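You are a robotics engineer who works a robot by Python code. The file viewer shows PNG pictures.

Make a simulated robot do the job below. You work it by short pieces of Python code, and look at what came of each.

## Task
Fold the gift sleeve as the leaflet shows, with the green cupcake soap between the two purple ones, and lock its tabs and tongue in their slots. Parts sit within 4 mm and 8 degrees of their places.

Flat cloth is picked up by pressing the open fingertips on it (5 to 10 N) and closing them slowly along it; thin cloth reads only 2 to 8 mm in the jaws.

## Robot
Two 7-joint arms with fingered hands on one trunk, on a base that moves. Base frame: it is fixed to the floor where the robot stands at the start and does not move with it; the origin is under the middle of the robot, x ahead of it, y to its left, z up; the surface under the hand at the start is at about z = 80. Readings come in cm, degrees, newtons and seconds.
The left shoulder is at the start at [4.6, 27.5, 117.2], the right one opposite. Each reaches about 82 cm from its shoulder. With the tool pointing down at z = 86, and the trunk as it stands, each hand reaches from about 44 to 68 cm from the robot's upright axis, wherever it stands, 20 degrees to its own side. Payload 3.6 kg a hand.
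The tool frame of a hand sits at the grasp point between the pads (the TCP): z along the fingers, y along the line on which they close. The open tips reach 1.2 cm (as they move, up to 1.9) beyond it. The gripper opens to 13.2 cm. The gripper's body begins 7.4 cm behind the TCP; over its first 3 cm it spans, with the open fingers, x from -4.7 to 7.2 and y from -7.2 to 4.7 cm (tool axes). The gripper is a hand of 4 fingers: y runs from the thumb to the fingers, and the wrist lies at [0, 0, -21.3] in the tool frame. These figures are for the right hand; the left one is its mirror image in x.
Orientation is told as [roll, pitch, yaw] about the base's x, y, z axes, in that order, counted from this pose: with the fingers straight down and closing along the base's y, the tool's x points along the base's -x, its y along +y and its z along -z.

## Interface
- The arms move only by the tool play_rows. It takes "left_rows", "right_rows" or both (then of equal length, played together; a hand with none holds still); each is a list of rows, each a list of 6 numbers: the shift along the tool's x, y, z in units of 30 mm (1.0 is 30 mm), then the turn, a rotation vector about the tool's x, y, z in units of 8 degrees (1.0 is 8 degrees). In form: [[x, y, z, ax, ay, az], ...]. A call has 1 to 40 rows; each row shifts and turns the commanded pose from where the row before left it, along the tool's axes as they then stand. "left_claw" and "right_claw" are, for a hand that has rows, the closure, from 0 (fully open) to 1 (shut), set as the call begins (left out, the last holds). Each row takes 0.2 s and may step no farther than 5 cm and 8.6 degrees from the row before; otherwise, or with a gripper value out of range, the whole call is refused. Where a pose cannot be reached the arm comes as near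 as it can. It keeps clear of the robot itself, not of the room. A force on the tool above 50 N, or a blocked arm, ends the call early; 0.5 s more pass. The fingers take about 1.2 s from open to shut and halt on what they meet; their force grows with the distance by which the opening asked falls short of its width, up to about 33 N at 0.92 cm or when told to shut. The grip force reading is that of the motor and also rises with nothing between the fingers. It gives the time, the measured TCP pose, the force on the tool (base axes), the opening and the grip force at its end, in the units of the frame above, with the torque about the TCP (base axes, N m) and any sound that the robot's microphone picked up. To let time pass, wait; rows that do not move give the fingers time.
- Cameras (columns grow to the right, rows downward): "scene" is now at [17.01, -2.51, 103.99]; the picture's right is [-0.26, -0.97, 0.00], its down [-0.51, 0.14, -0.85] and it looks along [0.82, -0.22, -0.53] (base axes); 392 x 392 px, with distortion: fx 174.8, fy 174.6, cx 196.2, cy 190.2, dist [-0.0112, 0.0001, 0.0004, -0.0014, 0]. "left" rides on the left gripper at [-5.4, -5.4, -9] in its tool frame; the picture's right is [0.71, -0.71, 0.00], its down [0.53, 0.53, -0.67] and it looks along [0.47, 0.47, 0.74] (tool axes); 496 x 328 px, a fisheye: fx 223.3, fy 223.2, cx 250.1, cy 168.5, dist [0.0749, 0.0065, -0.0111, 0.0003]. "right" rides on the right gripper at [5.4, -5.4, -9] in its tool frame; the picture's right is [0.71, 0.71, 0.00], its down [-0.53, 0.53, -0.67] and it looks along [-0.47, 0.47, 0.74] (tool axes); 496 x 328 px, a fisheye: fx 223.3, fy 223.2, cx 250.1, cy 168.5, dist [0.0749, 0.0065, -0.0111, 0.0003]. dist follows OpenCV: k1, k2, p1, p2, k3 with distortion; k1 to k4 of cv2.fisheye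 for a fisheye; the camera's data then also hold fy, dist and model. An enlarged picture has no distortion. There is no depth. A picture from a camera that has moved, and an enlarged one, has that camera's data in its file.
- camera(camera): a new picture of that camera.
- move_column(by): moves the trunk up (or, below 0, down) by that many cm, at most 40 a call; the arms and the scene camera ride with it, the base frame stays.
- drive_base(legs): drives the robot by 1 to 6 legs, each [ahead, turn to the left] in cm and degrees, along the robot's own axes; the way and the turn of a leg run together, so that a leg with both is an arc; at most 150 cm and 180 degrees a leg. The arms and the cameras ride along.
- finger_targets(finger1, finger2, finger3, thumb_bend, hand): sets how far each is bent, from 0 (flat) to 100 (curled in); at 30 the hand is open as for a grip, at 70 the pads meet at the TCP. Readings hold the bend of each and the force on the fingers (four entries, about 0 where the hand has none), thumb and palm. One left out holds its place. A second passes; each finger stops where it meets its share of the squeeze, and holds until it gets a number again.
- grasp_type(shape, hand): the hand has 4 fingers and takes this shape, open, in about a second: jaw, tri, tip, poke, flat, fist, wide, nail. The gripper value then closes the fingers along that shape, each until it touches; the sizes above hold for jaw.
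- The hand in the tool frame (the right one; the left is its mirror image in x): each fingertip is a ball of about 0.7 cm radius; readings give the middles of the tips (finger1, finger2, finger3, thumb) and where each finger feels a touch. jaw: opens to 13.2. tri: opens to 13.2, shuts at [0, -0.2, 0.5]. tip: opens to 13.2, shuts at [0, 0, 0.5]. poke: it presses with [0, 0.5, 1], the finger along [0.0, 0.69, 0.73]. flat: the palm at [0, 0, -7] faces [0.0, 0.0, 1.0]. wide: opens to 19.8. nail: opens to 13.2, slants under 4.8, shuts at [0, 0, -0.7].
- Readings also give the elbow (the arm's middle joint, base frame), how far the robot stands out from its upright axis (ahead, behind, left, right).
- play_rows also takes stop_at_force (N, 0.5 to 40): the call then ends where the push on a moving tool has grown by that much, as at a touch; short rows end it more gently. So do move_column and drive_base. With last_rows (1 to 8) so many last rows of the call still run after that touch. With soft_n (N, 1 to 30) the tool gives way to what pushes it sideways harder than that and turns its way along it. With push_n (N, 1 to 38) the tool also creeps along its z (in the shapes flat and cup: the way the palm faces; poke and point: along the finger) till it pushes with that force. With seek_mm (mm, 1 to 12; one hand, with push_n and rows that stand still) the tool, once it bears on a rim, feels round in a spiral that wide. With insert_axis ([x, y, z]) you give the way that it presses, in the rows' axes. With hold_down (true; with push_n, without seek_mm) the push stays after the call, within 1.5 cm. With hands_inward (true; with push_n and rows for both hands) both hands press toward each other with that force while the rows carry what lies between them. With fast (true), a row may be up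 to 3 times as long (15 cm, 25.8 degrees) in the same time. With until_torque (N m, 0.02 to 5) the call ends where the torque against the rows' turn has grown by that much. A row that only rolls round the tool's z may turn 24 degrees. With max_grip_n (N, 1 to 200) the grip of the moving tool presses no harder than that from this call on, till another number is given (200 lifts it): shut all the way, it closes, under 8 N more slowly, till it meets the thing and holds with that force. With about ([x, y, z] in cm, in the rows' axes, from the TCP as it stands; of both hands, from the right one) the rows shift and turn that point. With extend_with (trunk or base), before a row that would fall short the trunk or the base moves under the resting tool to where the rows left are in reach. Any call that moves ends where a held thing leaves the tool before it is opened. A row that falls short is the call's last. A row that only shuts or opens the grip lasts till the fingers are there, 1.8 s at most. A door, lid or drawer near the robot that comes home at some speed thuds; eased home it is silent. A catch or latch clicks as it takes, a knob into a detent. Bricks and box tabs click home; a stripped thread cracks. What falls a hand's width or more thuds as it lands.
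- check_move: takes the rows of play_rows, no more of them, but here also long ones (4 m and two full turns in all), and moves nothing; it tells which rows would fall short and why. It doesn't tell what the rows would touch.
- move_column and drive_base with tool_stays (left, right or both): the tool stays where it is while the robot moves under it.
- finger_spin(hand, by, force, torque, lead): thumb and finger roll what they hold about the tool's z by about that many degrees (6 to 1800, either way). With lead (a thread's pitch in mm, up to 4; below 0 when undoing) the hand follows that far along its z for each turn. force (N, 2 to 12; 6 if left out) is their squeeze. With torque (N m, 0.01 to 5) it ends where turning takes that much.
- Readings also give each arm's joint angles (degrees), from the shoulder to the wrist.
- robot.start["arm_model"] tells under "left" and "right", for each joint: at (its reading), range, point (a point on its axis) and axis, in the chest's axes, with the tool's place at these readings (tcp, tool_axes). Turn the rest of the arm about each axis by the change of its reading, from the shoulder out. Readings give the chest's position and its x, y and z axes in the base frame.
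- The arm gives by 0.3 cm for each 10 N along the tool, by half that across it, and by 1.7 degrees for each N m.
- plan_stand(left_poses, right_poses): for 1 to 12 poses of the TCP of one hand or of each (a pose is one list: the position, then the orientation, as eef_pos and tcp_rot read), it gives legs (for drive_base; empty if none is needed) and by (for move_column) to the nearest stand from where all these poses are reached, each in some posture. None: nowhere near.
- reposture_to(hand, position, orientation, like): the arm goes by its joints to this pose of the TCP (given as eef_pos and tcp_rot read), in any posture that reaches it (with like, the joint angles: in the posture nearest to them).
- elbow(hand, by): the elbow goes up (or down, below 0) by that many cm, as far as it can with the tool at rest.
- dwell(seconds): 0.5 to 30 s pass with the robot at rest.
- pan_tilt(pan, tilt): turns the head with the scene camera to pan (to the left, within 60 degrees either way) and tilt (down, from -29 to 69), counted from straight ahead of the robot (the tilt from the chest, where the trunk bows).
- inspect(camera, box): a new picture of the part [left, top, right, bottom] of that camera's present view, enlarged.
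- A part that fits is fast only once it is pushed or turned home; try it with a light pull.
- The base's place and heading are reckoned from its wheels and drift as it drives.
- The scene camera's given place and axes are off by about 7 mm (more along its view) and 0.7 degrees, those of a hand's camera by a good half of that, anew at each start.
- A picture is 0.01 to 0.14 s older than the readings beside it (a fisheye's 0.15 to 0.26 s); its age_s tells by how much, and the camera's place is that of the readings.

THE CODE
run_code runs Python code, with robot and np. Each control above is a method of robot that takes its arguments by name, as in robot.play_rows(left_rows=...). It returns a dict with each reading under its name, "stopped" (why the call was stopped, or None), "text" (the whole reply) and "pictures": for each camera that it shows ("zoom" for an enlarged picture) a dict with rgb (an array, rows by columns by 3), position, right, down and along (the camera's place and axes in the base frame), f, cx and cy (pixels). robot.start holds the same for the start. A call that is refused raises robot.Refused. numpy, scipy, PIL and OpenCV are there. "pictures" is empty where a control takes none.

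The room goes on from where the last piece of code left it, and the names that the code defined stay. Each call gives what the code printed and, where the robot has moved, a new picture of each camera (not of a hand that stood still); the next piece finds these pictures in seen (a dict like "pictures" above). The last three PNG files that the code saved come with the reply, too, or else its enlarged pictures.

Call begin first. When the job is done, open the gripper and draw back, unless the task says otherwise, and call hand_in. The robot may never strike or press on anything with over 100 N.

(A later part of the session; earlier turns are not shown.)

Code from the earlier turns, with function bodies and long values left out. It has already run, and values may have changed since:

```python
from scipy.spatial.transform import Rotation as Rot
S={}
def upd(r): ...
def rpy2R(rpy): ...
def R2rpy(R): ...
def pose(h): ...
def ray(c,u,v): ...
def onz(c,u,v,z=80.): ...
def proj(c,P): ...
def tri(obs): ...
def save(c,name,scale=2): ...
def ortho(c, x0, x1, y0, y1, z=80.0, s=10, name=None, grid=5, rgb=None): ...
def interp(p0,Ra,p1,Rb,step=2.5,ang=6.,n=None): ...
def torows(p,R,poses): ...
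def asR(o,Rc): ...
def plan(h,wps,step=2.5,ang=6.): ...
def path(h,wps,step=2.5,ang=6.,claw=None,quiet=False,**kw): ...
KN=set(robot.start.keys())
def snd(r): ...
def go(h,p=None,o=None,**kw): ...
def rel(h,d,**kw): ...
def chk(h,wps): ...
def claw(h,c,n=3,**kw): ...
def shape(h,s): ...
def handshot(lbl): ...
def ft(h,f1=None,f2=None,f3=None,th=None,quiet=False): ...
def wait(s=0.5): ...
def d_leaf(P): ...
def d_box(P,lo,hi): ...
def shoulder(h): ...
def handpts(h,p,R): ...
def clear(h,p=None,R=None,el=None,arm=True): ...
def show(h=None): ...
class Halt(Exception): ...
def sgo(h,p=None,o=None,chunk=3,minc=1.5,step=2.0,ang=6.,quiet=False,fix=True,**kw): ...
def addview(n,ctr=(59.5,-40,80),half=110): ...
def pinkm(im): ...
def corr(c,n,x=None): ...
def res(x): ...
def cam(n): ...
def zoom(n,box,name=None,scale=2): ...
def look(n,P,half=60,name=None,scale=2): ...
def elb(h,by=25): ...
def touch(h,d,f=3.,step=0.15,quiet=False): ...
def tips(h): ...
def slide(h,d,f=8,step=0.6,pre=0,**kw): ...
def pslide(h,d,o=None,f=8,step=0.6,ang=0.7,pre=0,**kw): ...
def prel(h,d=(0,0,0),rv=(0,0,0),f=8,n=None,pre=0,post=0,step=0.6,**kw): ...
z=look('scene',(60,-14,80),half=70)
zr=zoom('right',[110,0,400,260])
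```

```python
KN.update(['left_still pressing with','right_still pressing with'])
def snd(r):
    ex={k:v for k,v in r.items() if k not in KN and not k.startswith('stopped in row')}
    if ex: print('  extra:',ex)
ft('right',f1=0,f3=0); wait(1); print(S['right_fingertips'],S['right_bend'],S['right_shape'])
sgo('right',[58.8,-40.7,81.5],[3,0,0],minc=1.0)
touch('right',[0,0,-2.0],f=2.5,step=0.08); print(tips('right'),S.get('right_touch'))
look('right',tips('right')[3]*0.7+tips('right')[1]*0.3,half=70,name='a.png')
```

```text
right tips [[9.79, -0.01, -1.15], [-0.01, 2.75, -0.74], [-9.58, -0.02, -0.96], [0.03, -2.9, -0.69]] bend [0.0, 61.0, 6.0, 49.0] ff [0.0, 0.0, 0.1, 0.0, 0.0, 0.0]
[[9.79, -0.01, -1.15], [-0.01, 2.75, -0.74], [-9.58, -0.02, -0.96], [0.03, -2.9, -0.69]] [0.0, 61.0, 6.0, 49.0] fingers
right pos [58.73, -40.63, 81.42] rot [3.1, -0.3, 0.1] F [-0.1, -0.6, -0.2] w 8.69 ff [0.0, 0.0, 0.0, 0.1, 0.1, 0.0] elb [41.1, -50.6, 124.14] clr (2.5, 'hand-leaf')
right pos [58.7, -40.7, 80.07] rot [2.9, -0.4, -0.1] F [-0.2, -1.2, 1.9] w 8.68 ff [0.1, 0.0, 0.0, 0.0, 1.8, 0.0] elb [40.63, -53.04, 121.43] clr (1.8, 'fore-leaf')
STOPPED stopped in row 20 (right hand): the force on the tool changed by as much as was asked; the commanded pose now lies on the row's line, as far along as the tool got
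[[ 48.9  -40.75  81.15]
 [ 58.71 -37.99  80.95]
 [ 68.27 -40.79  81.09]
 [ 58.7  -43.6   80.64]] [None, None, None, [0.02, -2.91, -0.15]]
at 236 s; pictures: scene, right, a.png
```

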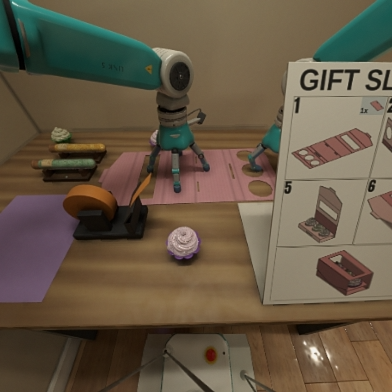

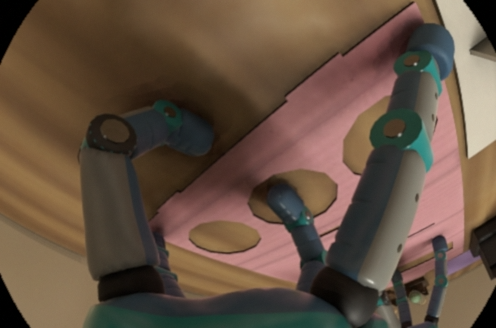

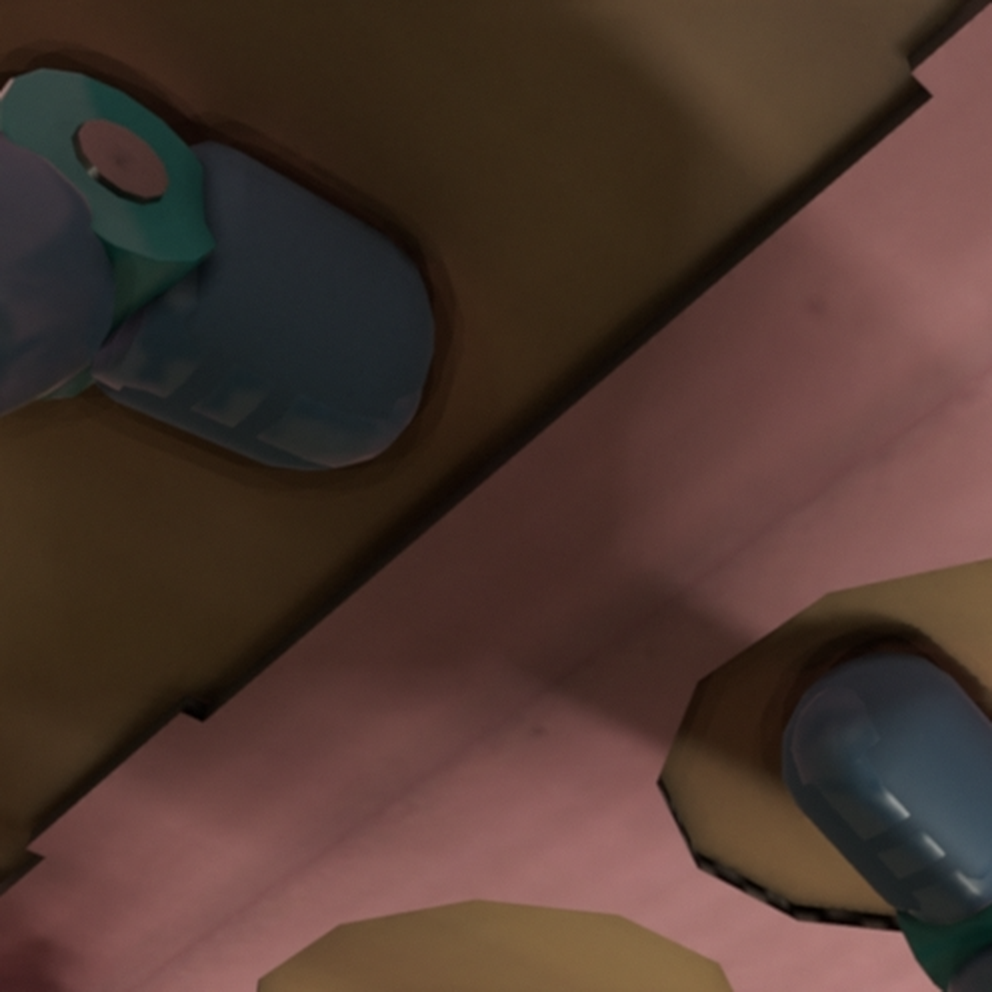

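```python
def brief(h):
    print('%s p %s F %s ff %s touch %s | other F %s'%(h[0],S[h+'_eef_pos'],S[h+'_contact_force'],S[h+'_finger forces'],S.get(h+'_touch'),S[('left' if h=='right' else 'right')+'_contact_force']))
def upd(r):
    if 'time' in r:
        for k in ['left_touch','right_touch']: S.pop(k,None)
    for k,v in r.items():
        if k not in('pictures','text'): S[k]=v
    return r
def nudge(h,d,rv=(0,0,0),f=0,n=2,post=0,**kw):
    p,R=pose(h); d=np.array(d,float); Rb=Rot.from_rotvec(np.radians(rv)).as_matrix()@R
    rows=torows(p,R,interp(p,R,p+d,Rb,n=n))+[[0]*6]*post
    if f: kw['push_n']=f
    r=upd(robot.play_rows(**{h+'_rows':rows},**kw)); snd(r); brief(h)
    if r['stopped']: print('STOP',r['stopped'][:80])
    return r
for k in range(7):
    nudge('right',[0,0.22,0],f=2.5,n=2)
    if abs(S['right_contact_force'][1])>5: break
look('right',tips('right')[3]*0.7+tips('right')[1]*0.3,half=70,name='a.png')
```

```text
r p [58.64, -40.4, 80.06] F [-0.6, -0.2, 1.7] ff [0.1, 0.0, 0.0, 0.0, 2.1, 0.0] touch [None, None, None, [-0.04, -2.88, -0.1]] | other F [0.9, -0.2, 10.1]
r p [58.64, -40.23, 80.11] F [-1.0, -1.3, 1.8] ff [0.0, 0.0, 0.0, 0.1, 1.9, 0.0] touch [None, None, None, [-0.02, -2.9, -0.01]] | other F [0.8, 0.3, 10.2]
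r p [58.61, -40.1, 80.04] F [0.7, -0.5, 1.6] ff [0.0, 0.0, 0.0, 0.0, 1.9, 0.1] touch [None, None, None, [0.01, -2.95, -0.01]] | other F [1.3, 0.3, 11.3]
r p [58.58, -39.88, 80.1] F [0.4, -0.2, 1.9] ff [0.0, 0.1, 0.0, 0.0, 2.1, 0.0] touch [None, None, None, [0.08, -2.87, -0.02]] | other F [1.0, -0.5, 11.8]
r p [58.6, -39.53, 80.04] F [0.9, -1.3, 3.0] ff [0.0, 0.0, 0.0, 0.0, 2.0, 0.1] touch [None, None, None, [-0.02, -3.01, -0.15]] | other F [0.4, 2.1, 9.6]
r p [58.62, -39.41, 80.03] F [0.0, -1.6, 1.9] ff [0.0, 0.0, 0.0, 0.1, 2.9, 0.0] touch [None, None, None, [0.06, -2.73, -0.17]] | other F [0.9, 0.5, 10.8]
r p [58.62, -39.28, 80.14] F [-1.1, -3.7, 3.7] ff [0.2, 0.0, 0.0, 0.1, 4.6, 0.1] touch [None, None, None, [0.0, -2.71, -0.19]] | other F [0.3, 0.0, 10.2]
at 242 s; pictures: scene, right, a.png
```

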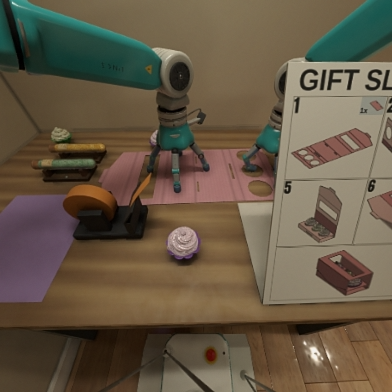

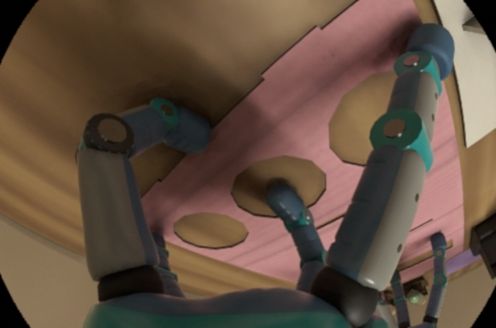

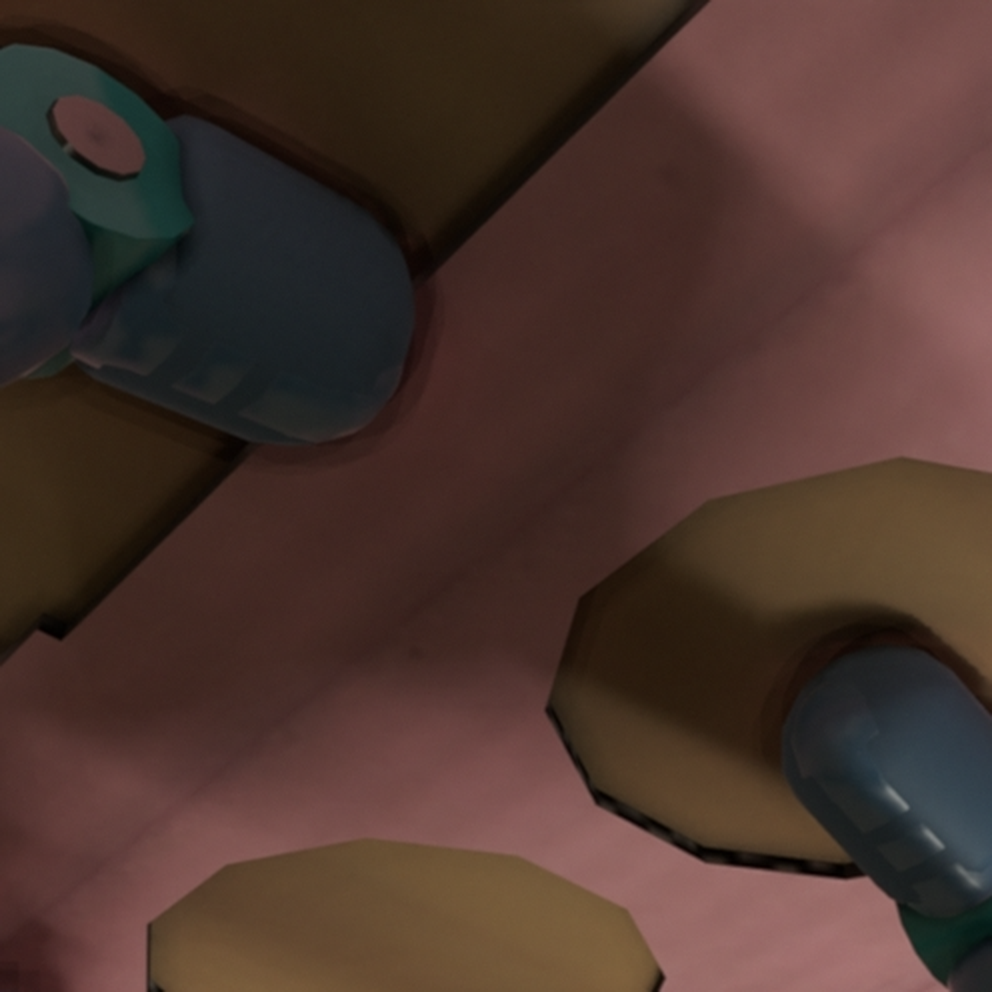

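```python
nudge('right',[0,-0.5,0.1],n=2)
nudge('right',[0,-0.7,2.5],n=3)
shape('right','nail'); wait(1)
claw('right',0.68,n=6); wait(1); print(S['right_fingertips'],S['right_bend'],S['right_shape'])
sgo('right',[58.8,-40.6,81.3],[6,0,0],minc=1.0)
elb('right',8)
touch('right',[0,0,-2.0],f=2.5,step=0.08); print(tips('right'),S.get('right_touch'))
for k in range(7):
    nudge('right',[0,0.22,0],f=3,n=2)
    if abs(S['right_contact_force'][1])>4: break
look('right',tips('right')[3]*0.7+tips('right')[1]*0.3,half=70,name='a.png')
```

```text
r p [58.69, -39.68, 80.13] F [0.1, -0.6, 0.8] ff [0.1, 0.0, 0.0, 0.0, 0.1, 0.1] touch None | other F [0.6, 0.2, 9.9]
r p [58.74, -40.35, 82.63] F [-1.2, -0.6, 0.3] ff [0.1, 0.0, 0.0, 0.0, 0.1, 0.0] touch None | other F [0.6, -0.2, 9.8]
right nail tips [[9.63, -0.02, -0.88], [-0.04, 7.05, 0.57], [-9.58, -0.02, -0.96], [0.05, -6.93, 0.65]] bend [5.0, 31.0, 5.0, 33.0] w 12.18
right pos [58.74, -40.35, 82.62] rot [3.0, -0.5, 0.1] F [0.7, 0.1, 0.4] w 4.19 ff [0.0, 0.0, 0.0, 0.1, 0.0, 0.0] elb [40.91, -53.18, 123.37] clr (3.2, 'hand-leaf')
[[9.31, -0.02, -0.66], [-0.01, 2.78, -0.71], [-9.39, 0.0, -0.78], [0.0, -2.76, -0.72]] [7.0, 61.0, 6.0, 50.0] nail
right pos [58.72, -40.27, 81.36] rot [6.2, 0.1, 0.1] F [0.4, 0.3, -0.5] w 4.19 ff [0.0, 0.0, 0.1, 0.0, 0.0, 0.1] elb [40.2, -54.35, 121.83] clr (2.3, 'fore-leaf')
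right pos [58.71, -40.27, 81.33] rot [6.2, 0.1, 0.1] F [0.0, -0.2, -0.2] w 4.19 ff [0.1, 0.1, 0.0, 0.0, 0.1, 0.0] elb [41.19, -49.96, 124.21] clr (2.7, 'hand-leaf')
[92.0, 23.4, -140.8, 64.0, 150.5, -33.8, -70.2]
right pos [58.69, -40.62, 80.24] rot [6.1, 0.1, 0.1] F [-0.5, -0.5, 2.9] w 4.19 ff [0.0, 0.0, 0.0, 0.0, 2.7, 0.0] elb [40.84, -53.1, 121.95] clr (2.2, 'fore-leaf')
STOPPED stopped in row 16 (right hand): the force on the tool changed by as much as was asked; the commanded pose now lies on the row's line, as far along as the tool got
[[ 49.38 -40.73  80.91]
 [ 58.7  -37.93  81.24]
 [ 68.08 -40.69  81.  ]
 [ 58.7  -43.44  80.66]] [None, None, None, [0.0, -2.78, -0.1]]
r p [58.49, -40.27, 80.3] F [0.4, -1.1, 3.3] ff [0.0, 0.0, 0.0, 0.1, 2.9, 0.0] touch [None, None, None, [0.02, -2.89, -0.02]] | other F [-1.0, 0.8, 8.7]
r p [58.67, -40.11, 80.28] F [-1.1, -1.0, 2.9] ff [0.0, 0.1, 0.0, 0.0, 2.7, 0.0] touch [None, None, None, [0.0, -2.91, 0.07]] | other F [0.4, 1.3, 8.7]
r p [58.64, -39.84, 80.42] F [-0.2, 0.0, 2.6] ff [0.1, 0.0, 0.0, 0.0, 1.6, 0.1] touch [None, None, None, [-0.01, -2.91, -0.04]] | other F [1.4, 0.1, 11.9]
r p [58.52, -39.62, 80.24] F [1.0, -0.2, 2.2] ff [0.0, 0.0, 0.1, 0.0, 1.4, 0.1] touch [None, None, None, [0.02, -2.89, -0.02]] | other F [0.0, 1.5, 9.9]
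r p [58.56, -39.52, 80.25] F [-1.6, -4.2, 4.4] ff [0.0, 0.0, 0.1, 0.0, 6.8, 0.0] touch [None, None, None, [0.18, -2.69, -0.1]] | other F [0.5, 1.0, 8.2]
at 260 s; pictures: scene, right, a.png
```

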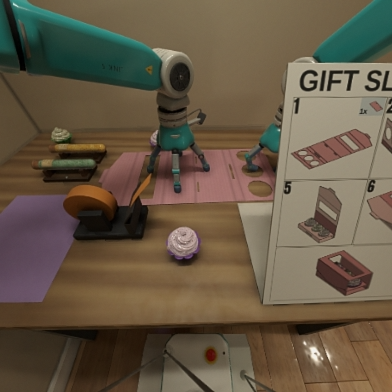

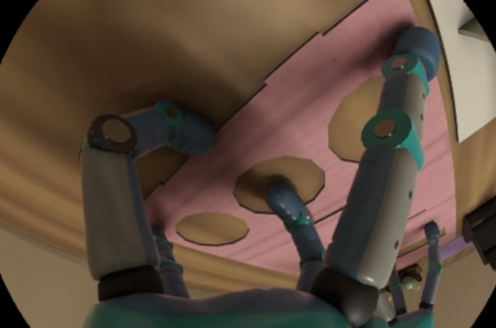

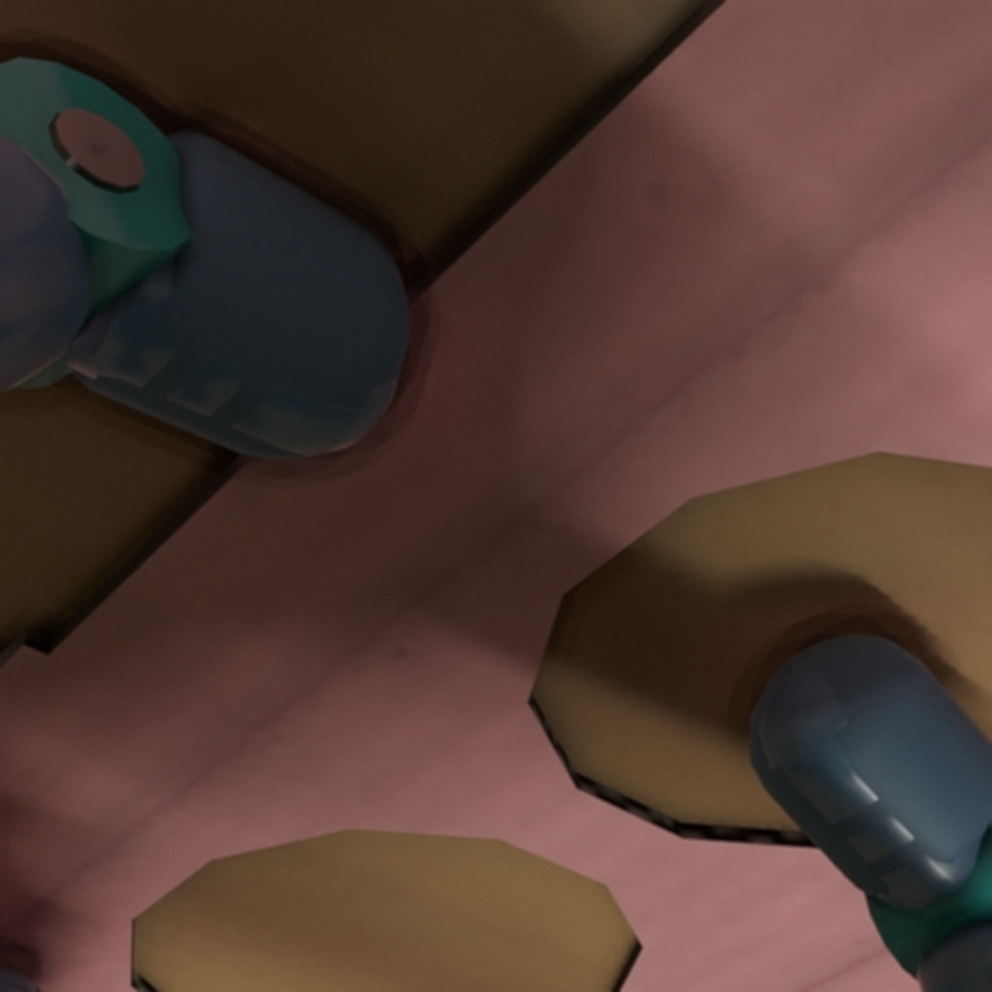

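```python
print(tips('right'),S['right_fingertips'])
c=cam('right'); zr=zoom('right',[130,20,400,260])
a=ortho(zr,52,66,-46,-32,z=80.2,s=50,grid=1)
nudge('right',[0,-0.9,0.15],n=3,post=1)
print(tips('right'))
zr=zoom('right',[130,20,400,260]); b=ortho(zr,52,66,-46,-32,z=80.2,s=50,grid=1)
save(np.hstack([a,b]),'a.png',1)
zs=look('scene',(59,-38,81),half=25,name='b.png')
```

```text
[[ 49.25 -39.61  80.92]
 [ 58.57 -36.83  81.25]
 [ 67.95 -39.6   81.01]
 [ 58.56 -42.36  80.58]] [[9.31, -0.02, -0.66], [-0.01, 2.78, -0.71], [-9.39, 0.0, -0.78], [0.0, -2.79, -0.63]]
r p [58.62, -40.2, 80.09] F [0.3, 1.1, 1.9] ff [0.0, 0.0, 0.1, 0.1, 2.0, 0.0] touch [None, None, None, [-0.06, -2.65, -0.07]] | other F [0.2, 0.0, 8.9]
[[ 49.31 -40.31  80.76]
 [ 58.63 -37.51  81.1 ]
 [ 68.01 -40.27  80.85]
 [ 58.63 -42.95  80.47]]
at 261 s; pictures: scene, right, a.png, b.png
```

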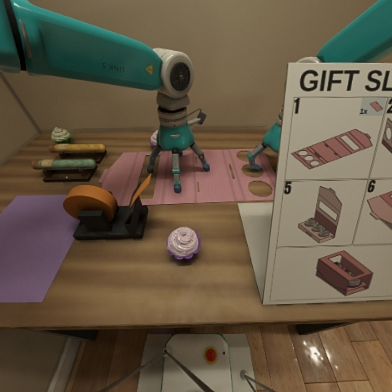

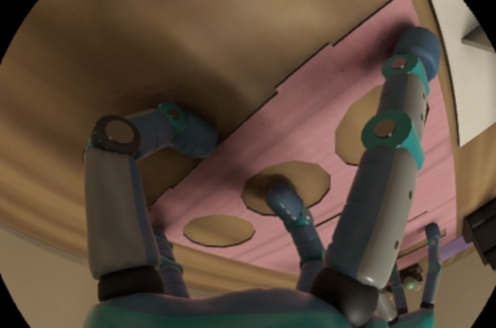

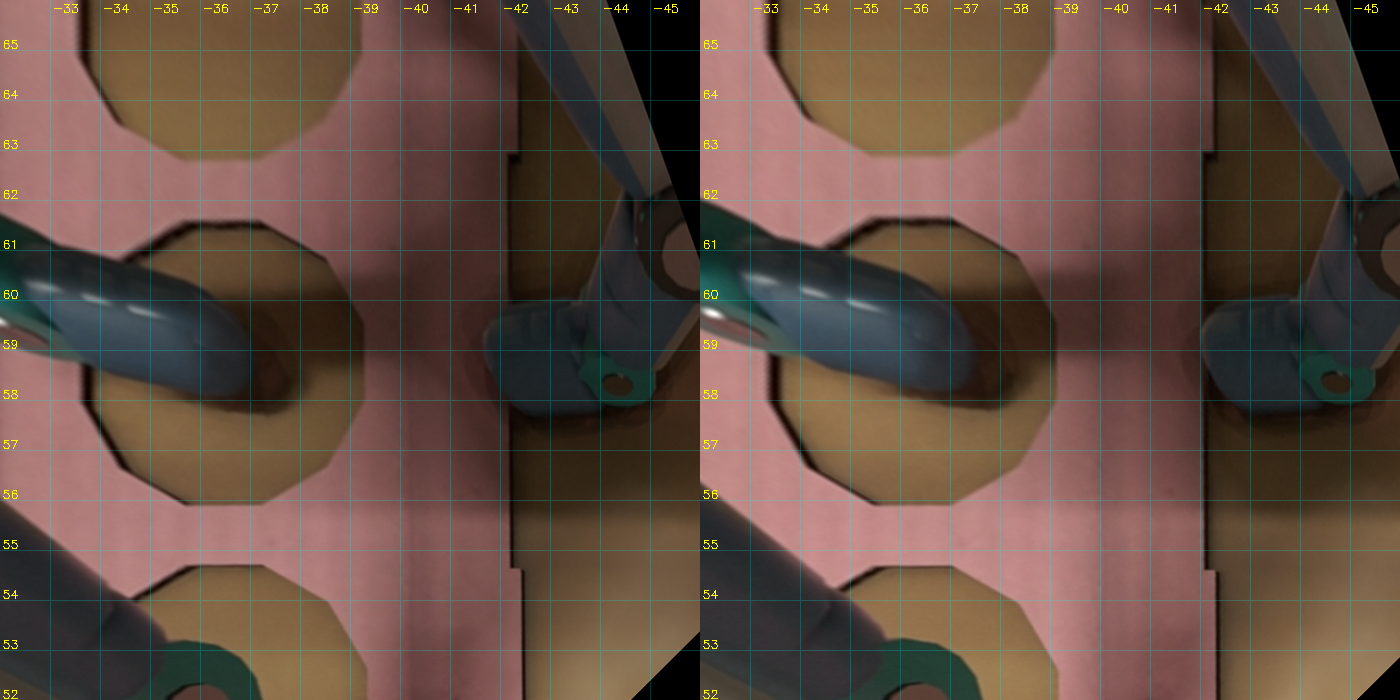

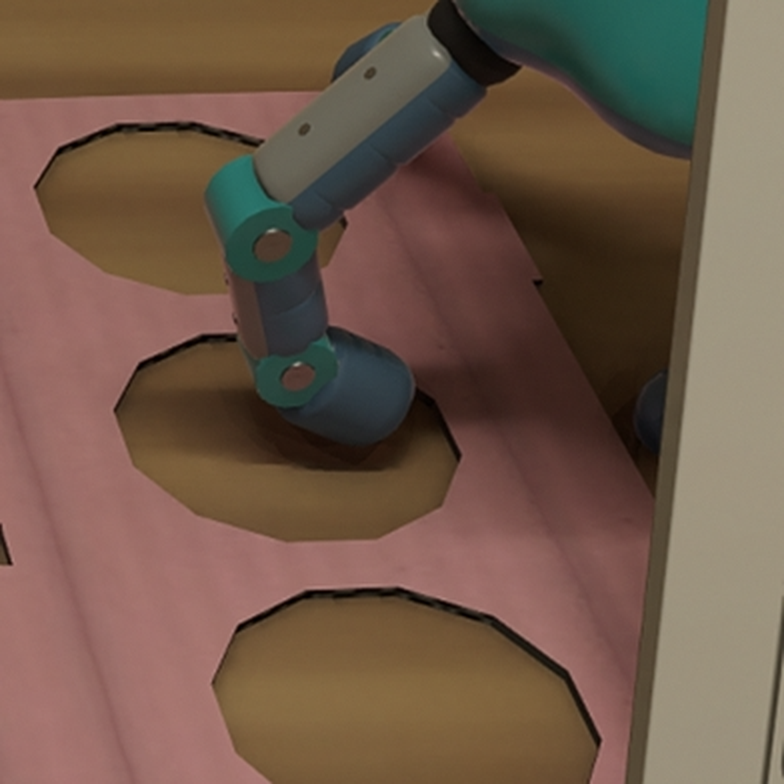

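```python
nudge('right',[0,-0.3,1.0],n=2)
sgo('right',[58.8,-40.65,81.1],[0,0,0],minc=1.0)
touch('right',[0,0,-1.6],f=2.5,step=0.08); print(tips('right'),S.get('right_touch'))
nudge('right',[0,0,0],f=6,n=1,post=3); print(tips('right'))
r=upd(robot.play_rows(right_rows=[[0]*6]*4,right_claw=1.0,max_grip_n=6,push_n=5)); snd(r); brief('right'); print(tips('right'),S['right_grip_width'],S['right_grip_force'])
look('scene',(59,-38,81),half=25,name='b.png')
look('right',tips('right')[3]*0.5+tips('right')[1]*0.5,half=70,name='a.png')
```

```text
r p [58.62, -40.46, 81.05] F [-0.2, 0.6, -0.1] ff [0.0, 0.0, 0.1, 0.0, 0.0, 0.0] touch None | other F [-0.1, 0.6, 9.5]
right pos [58.82, -40.51, 81.26] rot [-0.1, 0.1, -0.2] F [0.7, 0.4, -0.2] w 4.16 ff [0.0, 0.0, 0.1, 0.0, 0.1, 0.0] elb [40.74, -51.53, 122.32] clr (2.7, 'hand-leaf')
right pos [58.77, -40.52, 79.99] rot [-0.1, 0.2, -0.3] F [-0.1, 0.5, 2.3] w 4.21 ff [1.5, 1.1, 0.0, 0.0, 0.1, 0.0] elb [40.86, -51.62, 121.07] clr (1.9, 'fore-leaf')
STOPPED stopped in row 19 (right hand): the force on the tool changed by as much as was asked; the commanded pose now lies on the row's line, as far along as the tool got
[[ 49.34 -40.44  80.76]
 [ 58.8  -37.74  80.7 ]
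 [ 68.48 -40.57  80.95]
 [ 58.81 -43.38  80.71]] [[9.32, 0.03, -0.18], [-0.24, 2.38, -0.01], None, None]
r p [58.8, -40.49, 79.98] F [-1.6, 0.5, 6.9] ff [0.4, 4.1, 0.0, 0.0, 1.7, 0.1] touch [[9.49, -0.06, -0.27], [-0.08, 2.38, 0.0], None, [0.0, -2.54, -0.06]] | other F [1.3, 0.2, 9.9]
[[ 49.32 -40.4   80.81]
 [ 58.79 -37.78  80.67]
 [ 68.51 -40.52  80.97]
 [ 58.84 -43.35  80.7 ]]
r p [58.89, -40.5, 80.04] F [-1.1, -0.2, 4.3] ff [0.8, 3.5, 0.1, 0.1, 2.5, 0.0] touch [[9.48, 0.0, -0.17], [0.03, 1.63, -0.19], None, [0.03, -1.54, -0.24]] | other F [0.7, 0.2, 8.8]
[[ 49.41 -40.39  80.87]
 [ 58.9  -38.63  80.75]
 [ 68.5  -40.55  80.99]
 [ 58.9  -42.21  80.76]] 2.44 4.8
at 271 s; pictures: scene, right, b.png, a.png
```

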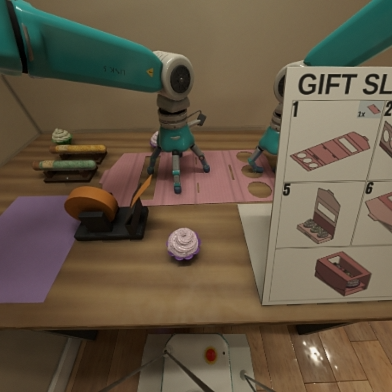

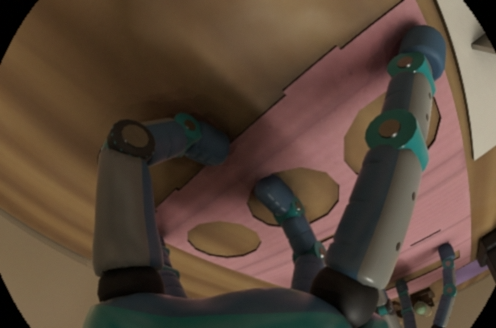

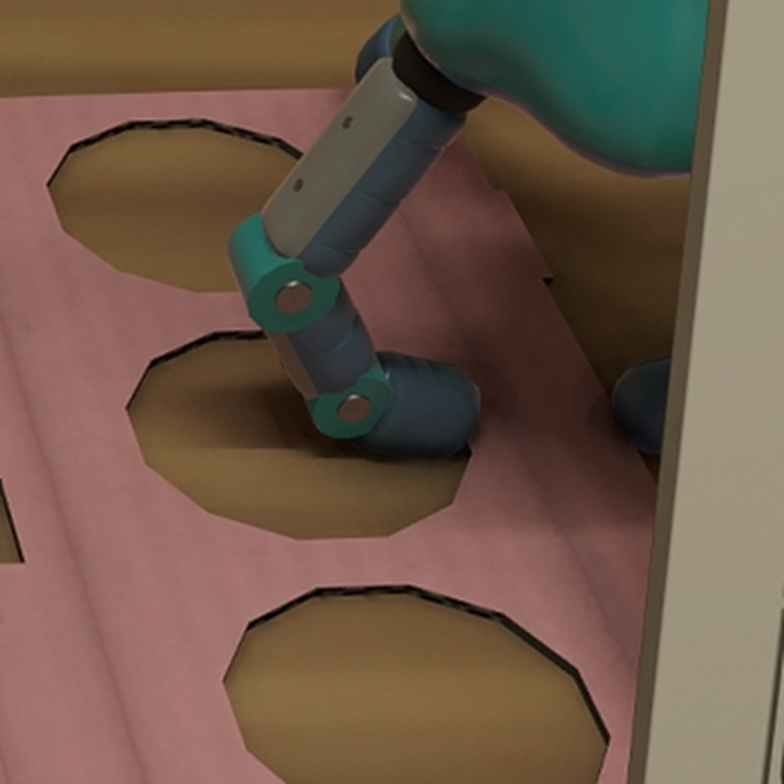

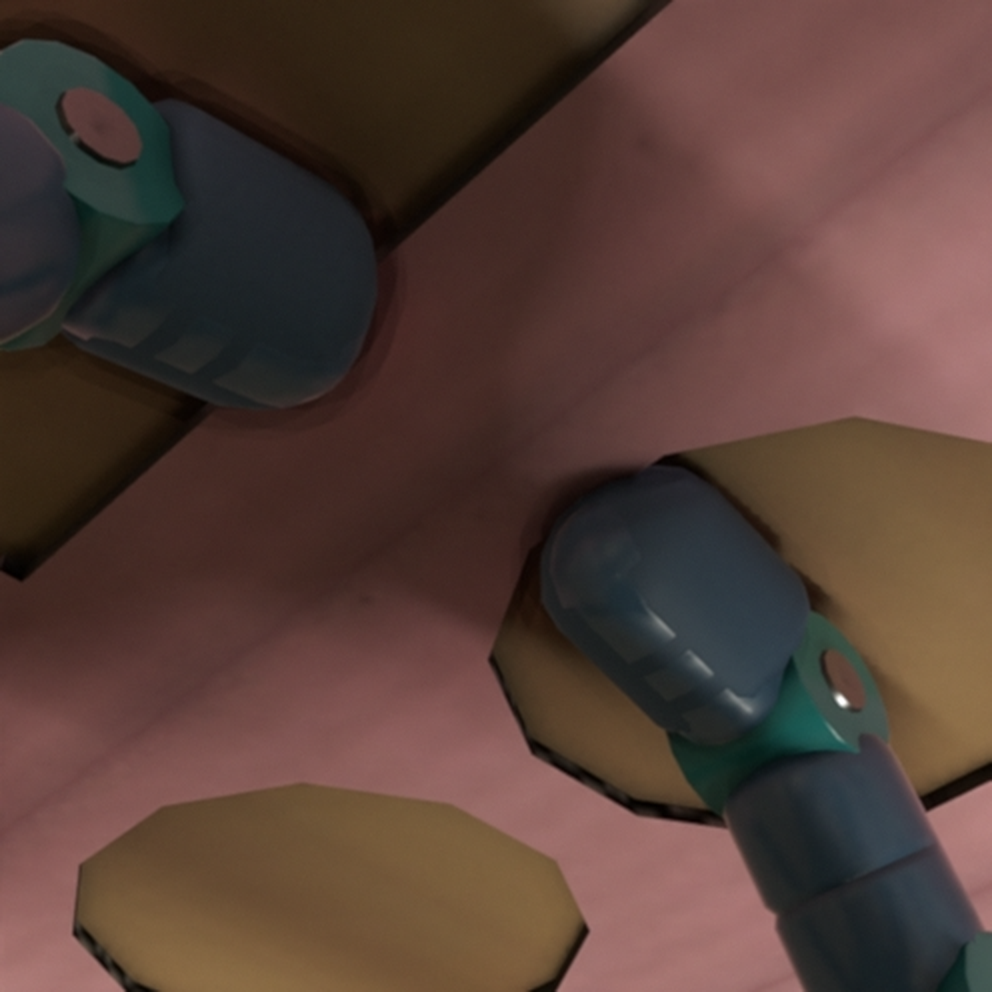

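```python
wait(0.5); brief('right'); print(S['right_grip_width'],S['right_grip_force'])
for k in range(4):
    nudge('right',[0,0.02,0.3],n=1); print(S['right_grip_width'],S['right_grip_force'])
look('scene',(59,-38,81),half=25,name='b.png')
look('right',tips('right')[3]*0.5+tips('right')[1]*0.5,half=70,name='a.png')
```

```text
r p [58.88, -40.56, 80.01] F [1.5, 0.7, 5.1] ff [2.6, 4.4, 1.7, 0.1, 2.6, 0.0] touch [[9.43, -0.03, -0.21], [-0.07, 1.36, -0.23], [-9.49, -0.03, -0.27], [0.12, -1.38, -0.16]] | other F [0.8, -1.0, 10.4]
2.42 5.0
r p [58.63, -40.52, 80.13] F [1.9, -0.3, 1.6] ff [2.2, 4.3, 1.7, 0.0, 3.6, 0.1] touch [[9.33, -0.02, -0.15], [-0.32, 1.33, -0.1], [-9.42, 0.0, -0.13], [0.31, -1.47, -0.08]] | other F [-0.1, -0.3, 10.8]
2.28 5.7
r p [58.75, -40.46, 80.42] F [-0.7, 0.1, 3.9] ff [1.9, 0.0, 1.9, 0.0, 0.1, 0.0] touch [[8.85, -0.01, 0.16], None, [-8.97, 0.01, 0.25], None] | other F [0.1, -1.3, 10.2]
STOP stopped in row 1 (right hand): the held thing left the tool; the commanded pose 
1.53 5.9
r p [58.8, -40.59, 80.67] F [-0.2, 0.1, 2.7] ff [1.4, 0.0, 1.2, 0.1, 0.1, 0.0] touch [[8.49, -0.05, 0.47], None, [-8.61, -0.01, 0.39], None] | other F [-1.0, -1.3, 9.7]
0.71 6.4
r p [58.91, -40.43, 80.9] F [-0.3, 0.5, 2.0] ff [0.7, 0.0, 1.3, 0.1, 0.1, 0.0] touch [[8.08, 0.1, 0.71], None, [-7.89, 0.03, 0.72], None] | other F [0.2, 0.1, 10.1]
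0.33 6.2
at 275 s; pictures: scene, right, b.png, a.png
```

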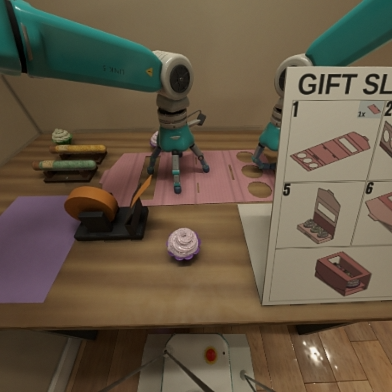

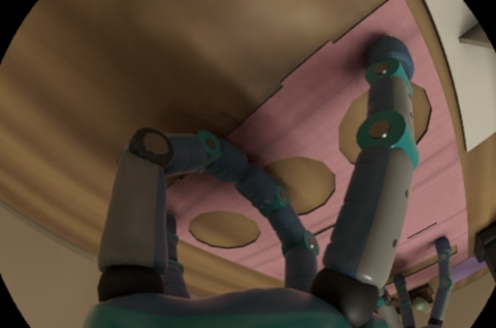

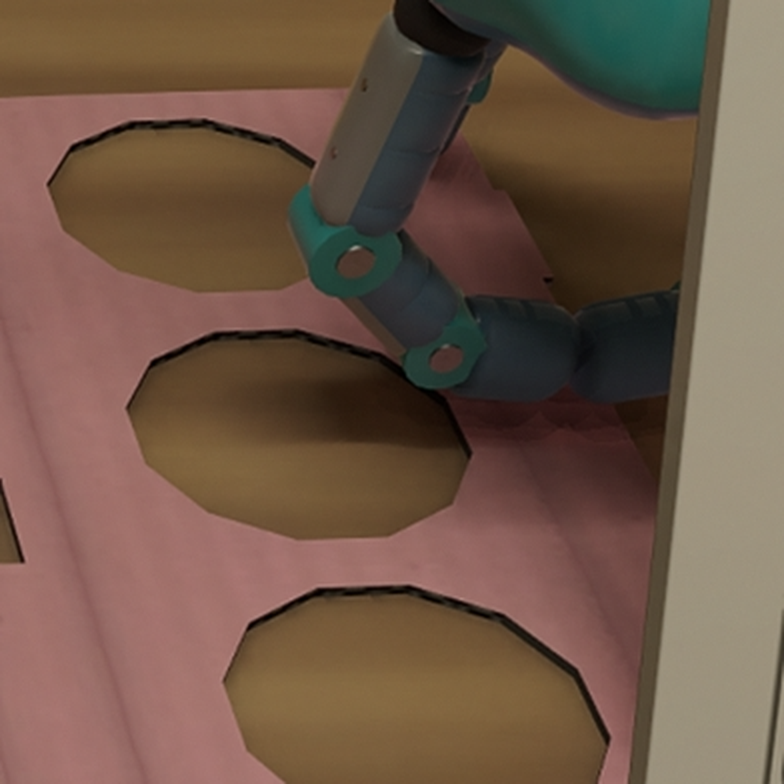

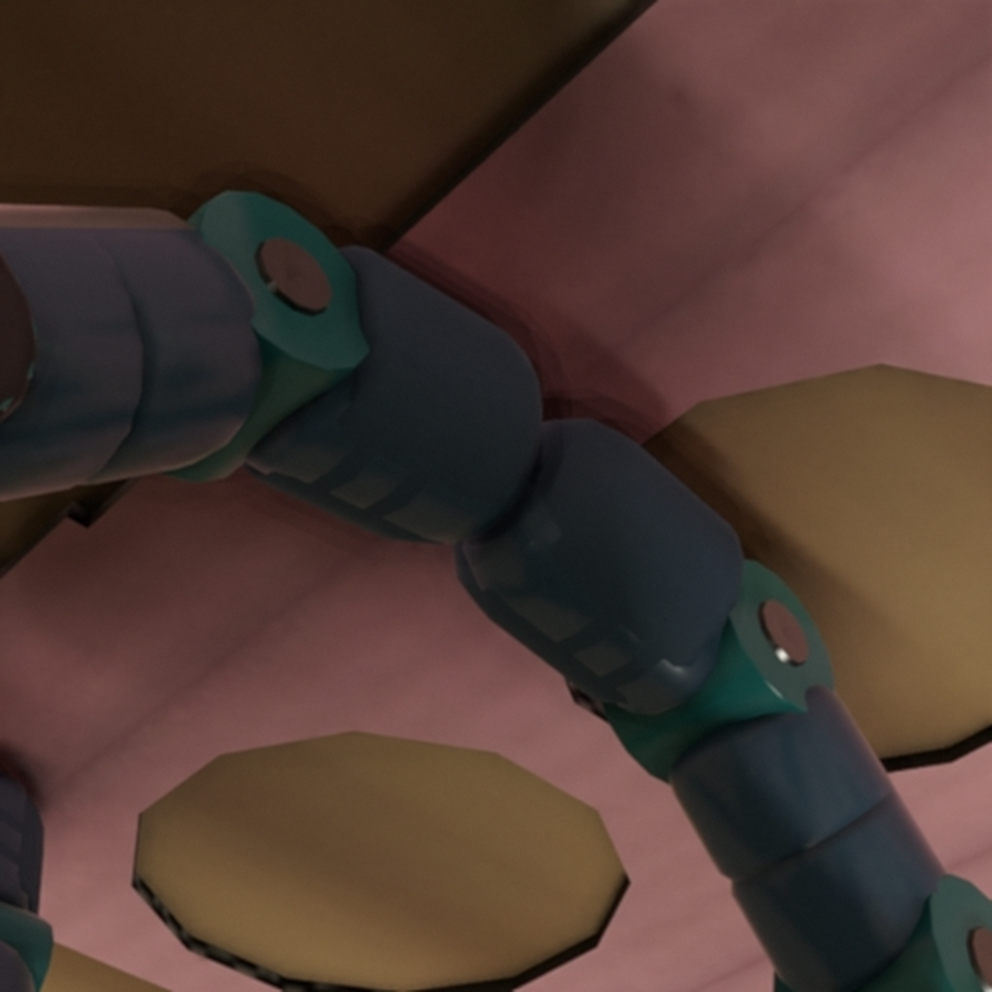

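```python
nudge('right',[0.5,0,2.5],n=3)
claw('right',0.78,n=5); wait(1); print(S['right_fingertips'])
sgo('right',[62.25,-38,86],[0,0,0],minc=1.0)
sgo('right',[62.25,-38,86],[0,0,90],minc=1.0)
sgo('right',[62.25,-36.35,81.5],[0,0,90],minc=1.0)
elb('right',8)
print(tips('right'))
zr=zoom('right',[130,20,400,260]); b=ortho(zr,54,70,-44,-26,z=80.2,s=50,grid=1,name='a.png')
look('scene',(62,-36,81),half=25,name='b.png')
```

```text
r p [59.28, -40.34, 83.44] F [0.0, -0.7, 0.0] ff [0.1, 0.1, 0.0, 0.0, 0.0, 0.0] touch None | other F [-0.2, 0.0, 11.3]
right pos [59.3, -40.36, 83.48] rot [-0.1, 0.1, -0.2] F [0.2, 0.3, 0.7] w 2.82 ff [0.1, 0.1, 0.0, 0.1, 0.0, 0.0] elb [41.18, -52.34, 123.45] clr (3.9, 'hand-leaf')
[[9.66, 0.02, -0.89], [0.04, 2.13, -0.7], [-9.65, 0.04, -0.96], [-0.07, -2.08, -0.64]]
right pos [62.22, -37.96, 85.97] rot [-0.2, 0.2, 0.3] F [-0.5, -0.2, 0.5] w 2.82 ff [0.0, 0.0, 0.0, 0.0, 0.0, 0.0] elb [40.99, -50.09, 123.15] clr (5.8, 'fore-leaf')
right pos [62.36, -37.94, 85.96] rot [-0.4, -0.4, 89.7] F [-0.9, 0.7, 0.2] w 2.82 ff [0.0, 0.0, 0.0, 0.0, 0.0, 0.0] elb [40.58, -51.39, 121.81] clr (5.0, 'fore-leaf')
right pos [62.27, -36.27, 81.4] rot [0.3, -0.1, 89.5] F [0.2, 0.2, 0.0] w 2.82 ff [0.0, 0.0, 0.0, 0.0, 0.1, 0.0] elb [40.28, -48.31, 117.31] clr (1.2, 'fore-leaf')
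right pos [62.3, -36.28, 81.44] rot [0.4, 0.0, 89.7] F [-0.6, 0.8, 0.2] w 2.82 ff [0.0, 0.0, 0.0, 0.0, 0.0, 0.1] elb [40.83, -45.1, 120.1] clr (2.8, 'fore-leaf')
[86.7, 12.4, -135.6, 41.9, 142.7, -49.3, -153.6]
[[ 62.24 -45.94  82.33]
 [ 60.17 -36.31  82.15]
 [ 62.32 -26.63  82.4 ]
 [ 64.38 -36.22  82.07]]
at 291 s; pictures: scene, right, a.png, b.png
```

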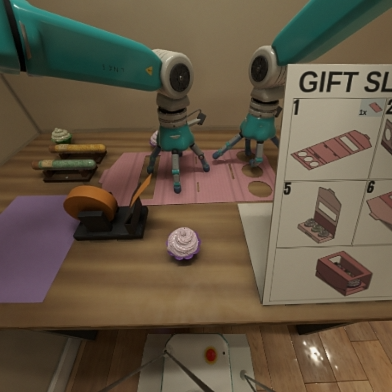

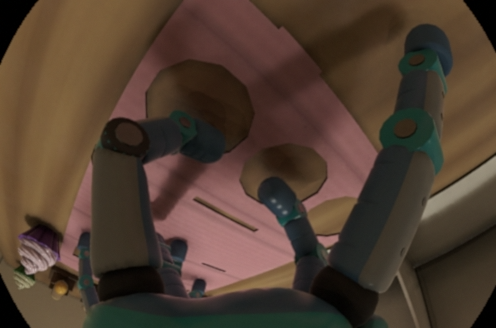

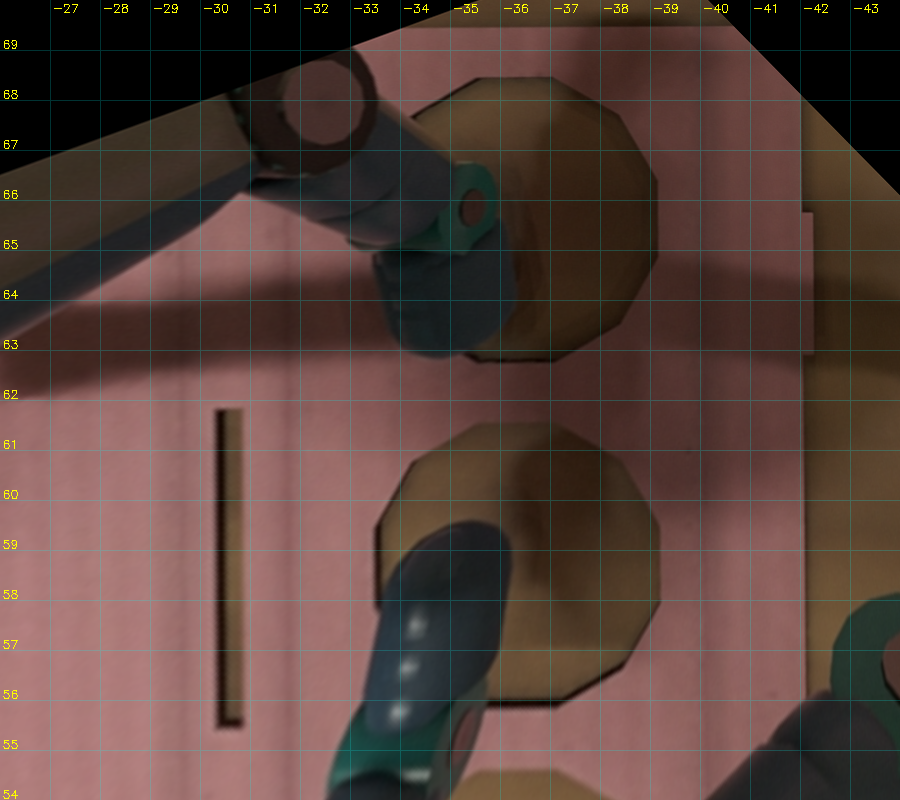

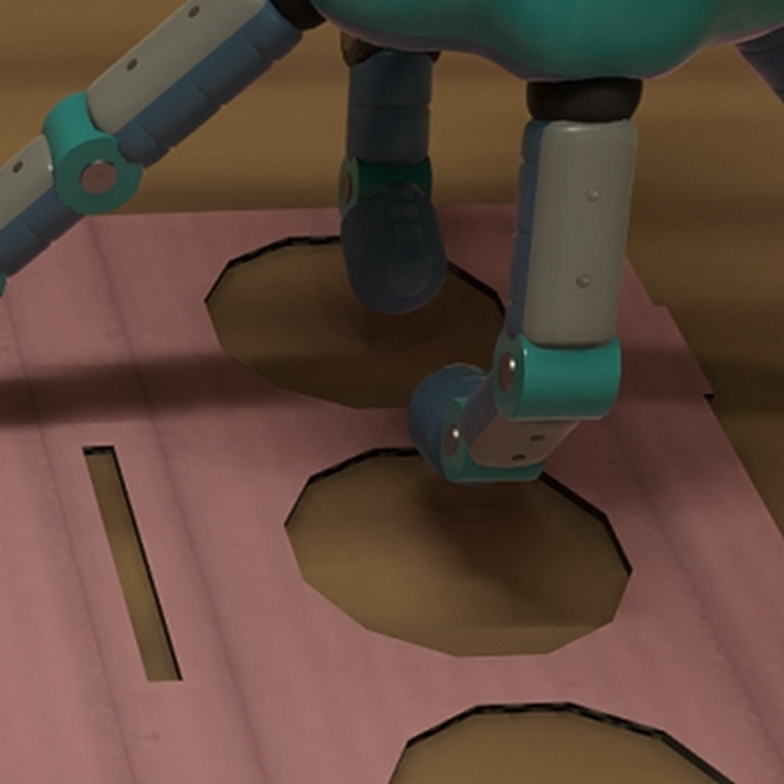

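```python
touch('right',[-0.05,0,-1.8],f=2.5,step=0.1); print(tips('right'),S.get('right_touch'))
nudge('right',[0,0,0],f=5,n=1,post=2); print(tips('right'))
r=upd(robot.play_rows(right_rows=[[0]*6]*4,right_claw=1.0,max_grip_n=6,push_n=5)); snd(r); brief('right'); print(tips('right'),S['right_grip_width'],S['right_grip_force'])
wait(0.5); brief('right'); print(S['right_grip_width'],S['right_grip_force'])
for k in range(3):
    r=nudge('right',[0,0.02,0.4],n=1); print(S['right_grip_width'],S['right_grip_force'])
    if r['stopped']: break
look('scene',(62,-36,81),half=25,name='b.png')
look('right',tips('right')[3]*0.5+tips('right')[1]*0.5,half=70,name='a.png')
```

```text
right pos [62.22, -36.26, 79.98] rot [0.3, 0.0, 89.6] F [0.7, 0.0, 0.9] w 2.95 ff [0.1, 0.2, 0.0, 0.0, 1.1, 0.1] elb [40.21, -46.42, 116.85] clr (0.5, 'fore-leaf')
STOPPED stopped in row 19 (right hand): the force on the tool changed by as much as was asked; the commanded pose now lies on the row's line, as far along as the tool got
[[ 62.14 -45.92  80.87]
 [ 60.09 -36.29  80.69]
 [ 62.25 -26.61  80.94]
 [ 64.3  -36.2   80.61]] [None, None, None, [0.03, -2.07, -0.1]]
r p [62.21, -36.27, 79.98] F [0.0, 0.1, 7.0] ff [0.0, 2.0, 0.0, 0.0, 4.0, 0.0] touch [None, [-0.01, 1.84, -0.08], None, [0.06, -2.0, -0.04]] | other F [-0.7, 0.3, 10.2]
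[[ 62.14 -45.93  80.87]
 [ 60.08 -36.3   80.69]
 [ 62.22 -26.62  80.94]
 [ 64.29 -36.21  80.61]]
r p [62.25, -36.25, 79.98] F [0.5, 1.4, 5.9] ff [0.0, 3.6, 0.0, 0.0, 3.5, 0.0] touch [None, [-0.02, 0.92, -0.17], None, [-0.03, -0.58, -0.16]] | other F [-0.6, -0.6, 9.8]
[[ 62.18 -45.91  80.85]
 [ 61.17 -36.27  80.7 ]
 [ 62.27 -26.6   80.96]
 [ 63.2  -36.29  80.66]] 0.78 5.1
r p [62.19, -36.24, 79.93] F [-1.0, -1.1, 6.5] ff [1.2, 5.2, 2.0, 0.1, 3.6, 0.0] touch [[9.3, 0.02, -0.09], [-0.11, 0.73, -0.12], [-9.55, -0.04, -0.31], [0.12, -0.63, -0.27]] | other F [-0.7, 0.3, 9.4]
0.89 4.8
r p [62.08, -36.21, 80.19] F [-1.8, 2.0, 3.4] ff [2.1, 4.7, 1.3, 0.1, 3.1, 0.0] touch [[9.04, -0.03, 0.23], [-0.26, 0.63, -0.23], [-9.23, -0.04, -0.08], [0.36, -0.59, -0.26]] | other F [0.0, -0.2, 9.7]
0.76 5.9
r p [62.17, -36.07, 80.61] F [-1.4, 0.3, 2.1] ff [1.4, 5.0, 1.2, 0.1, 3.2, 0.1] touch [[8.37, 0.03, 0.48], [-0.14, 0.62, -0.11], [-8.82, 0.01, 0.34], [0.28, -0.55, -0.16]] | other F [1.0, 0.1, 9.7]
0.72 5.9
r p [62.05, -36.09, 80.9] F [-1.5, 2.3, -1.0] ff [0.5, 4.6, 0.9, 0.0, 3.5, 0.0] touch [[7.96, 0.03, 0.8], [-0.35, 0.64, -0.09], [-8.35, -0.06, 0.55], [0.29, -0.62, -0.07]] | other F [-0.8, -0.5, 9.6]
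0.7 6.0
at 301 s; pictures: scene, right, b.png, a.png
```

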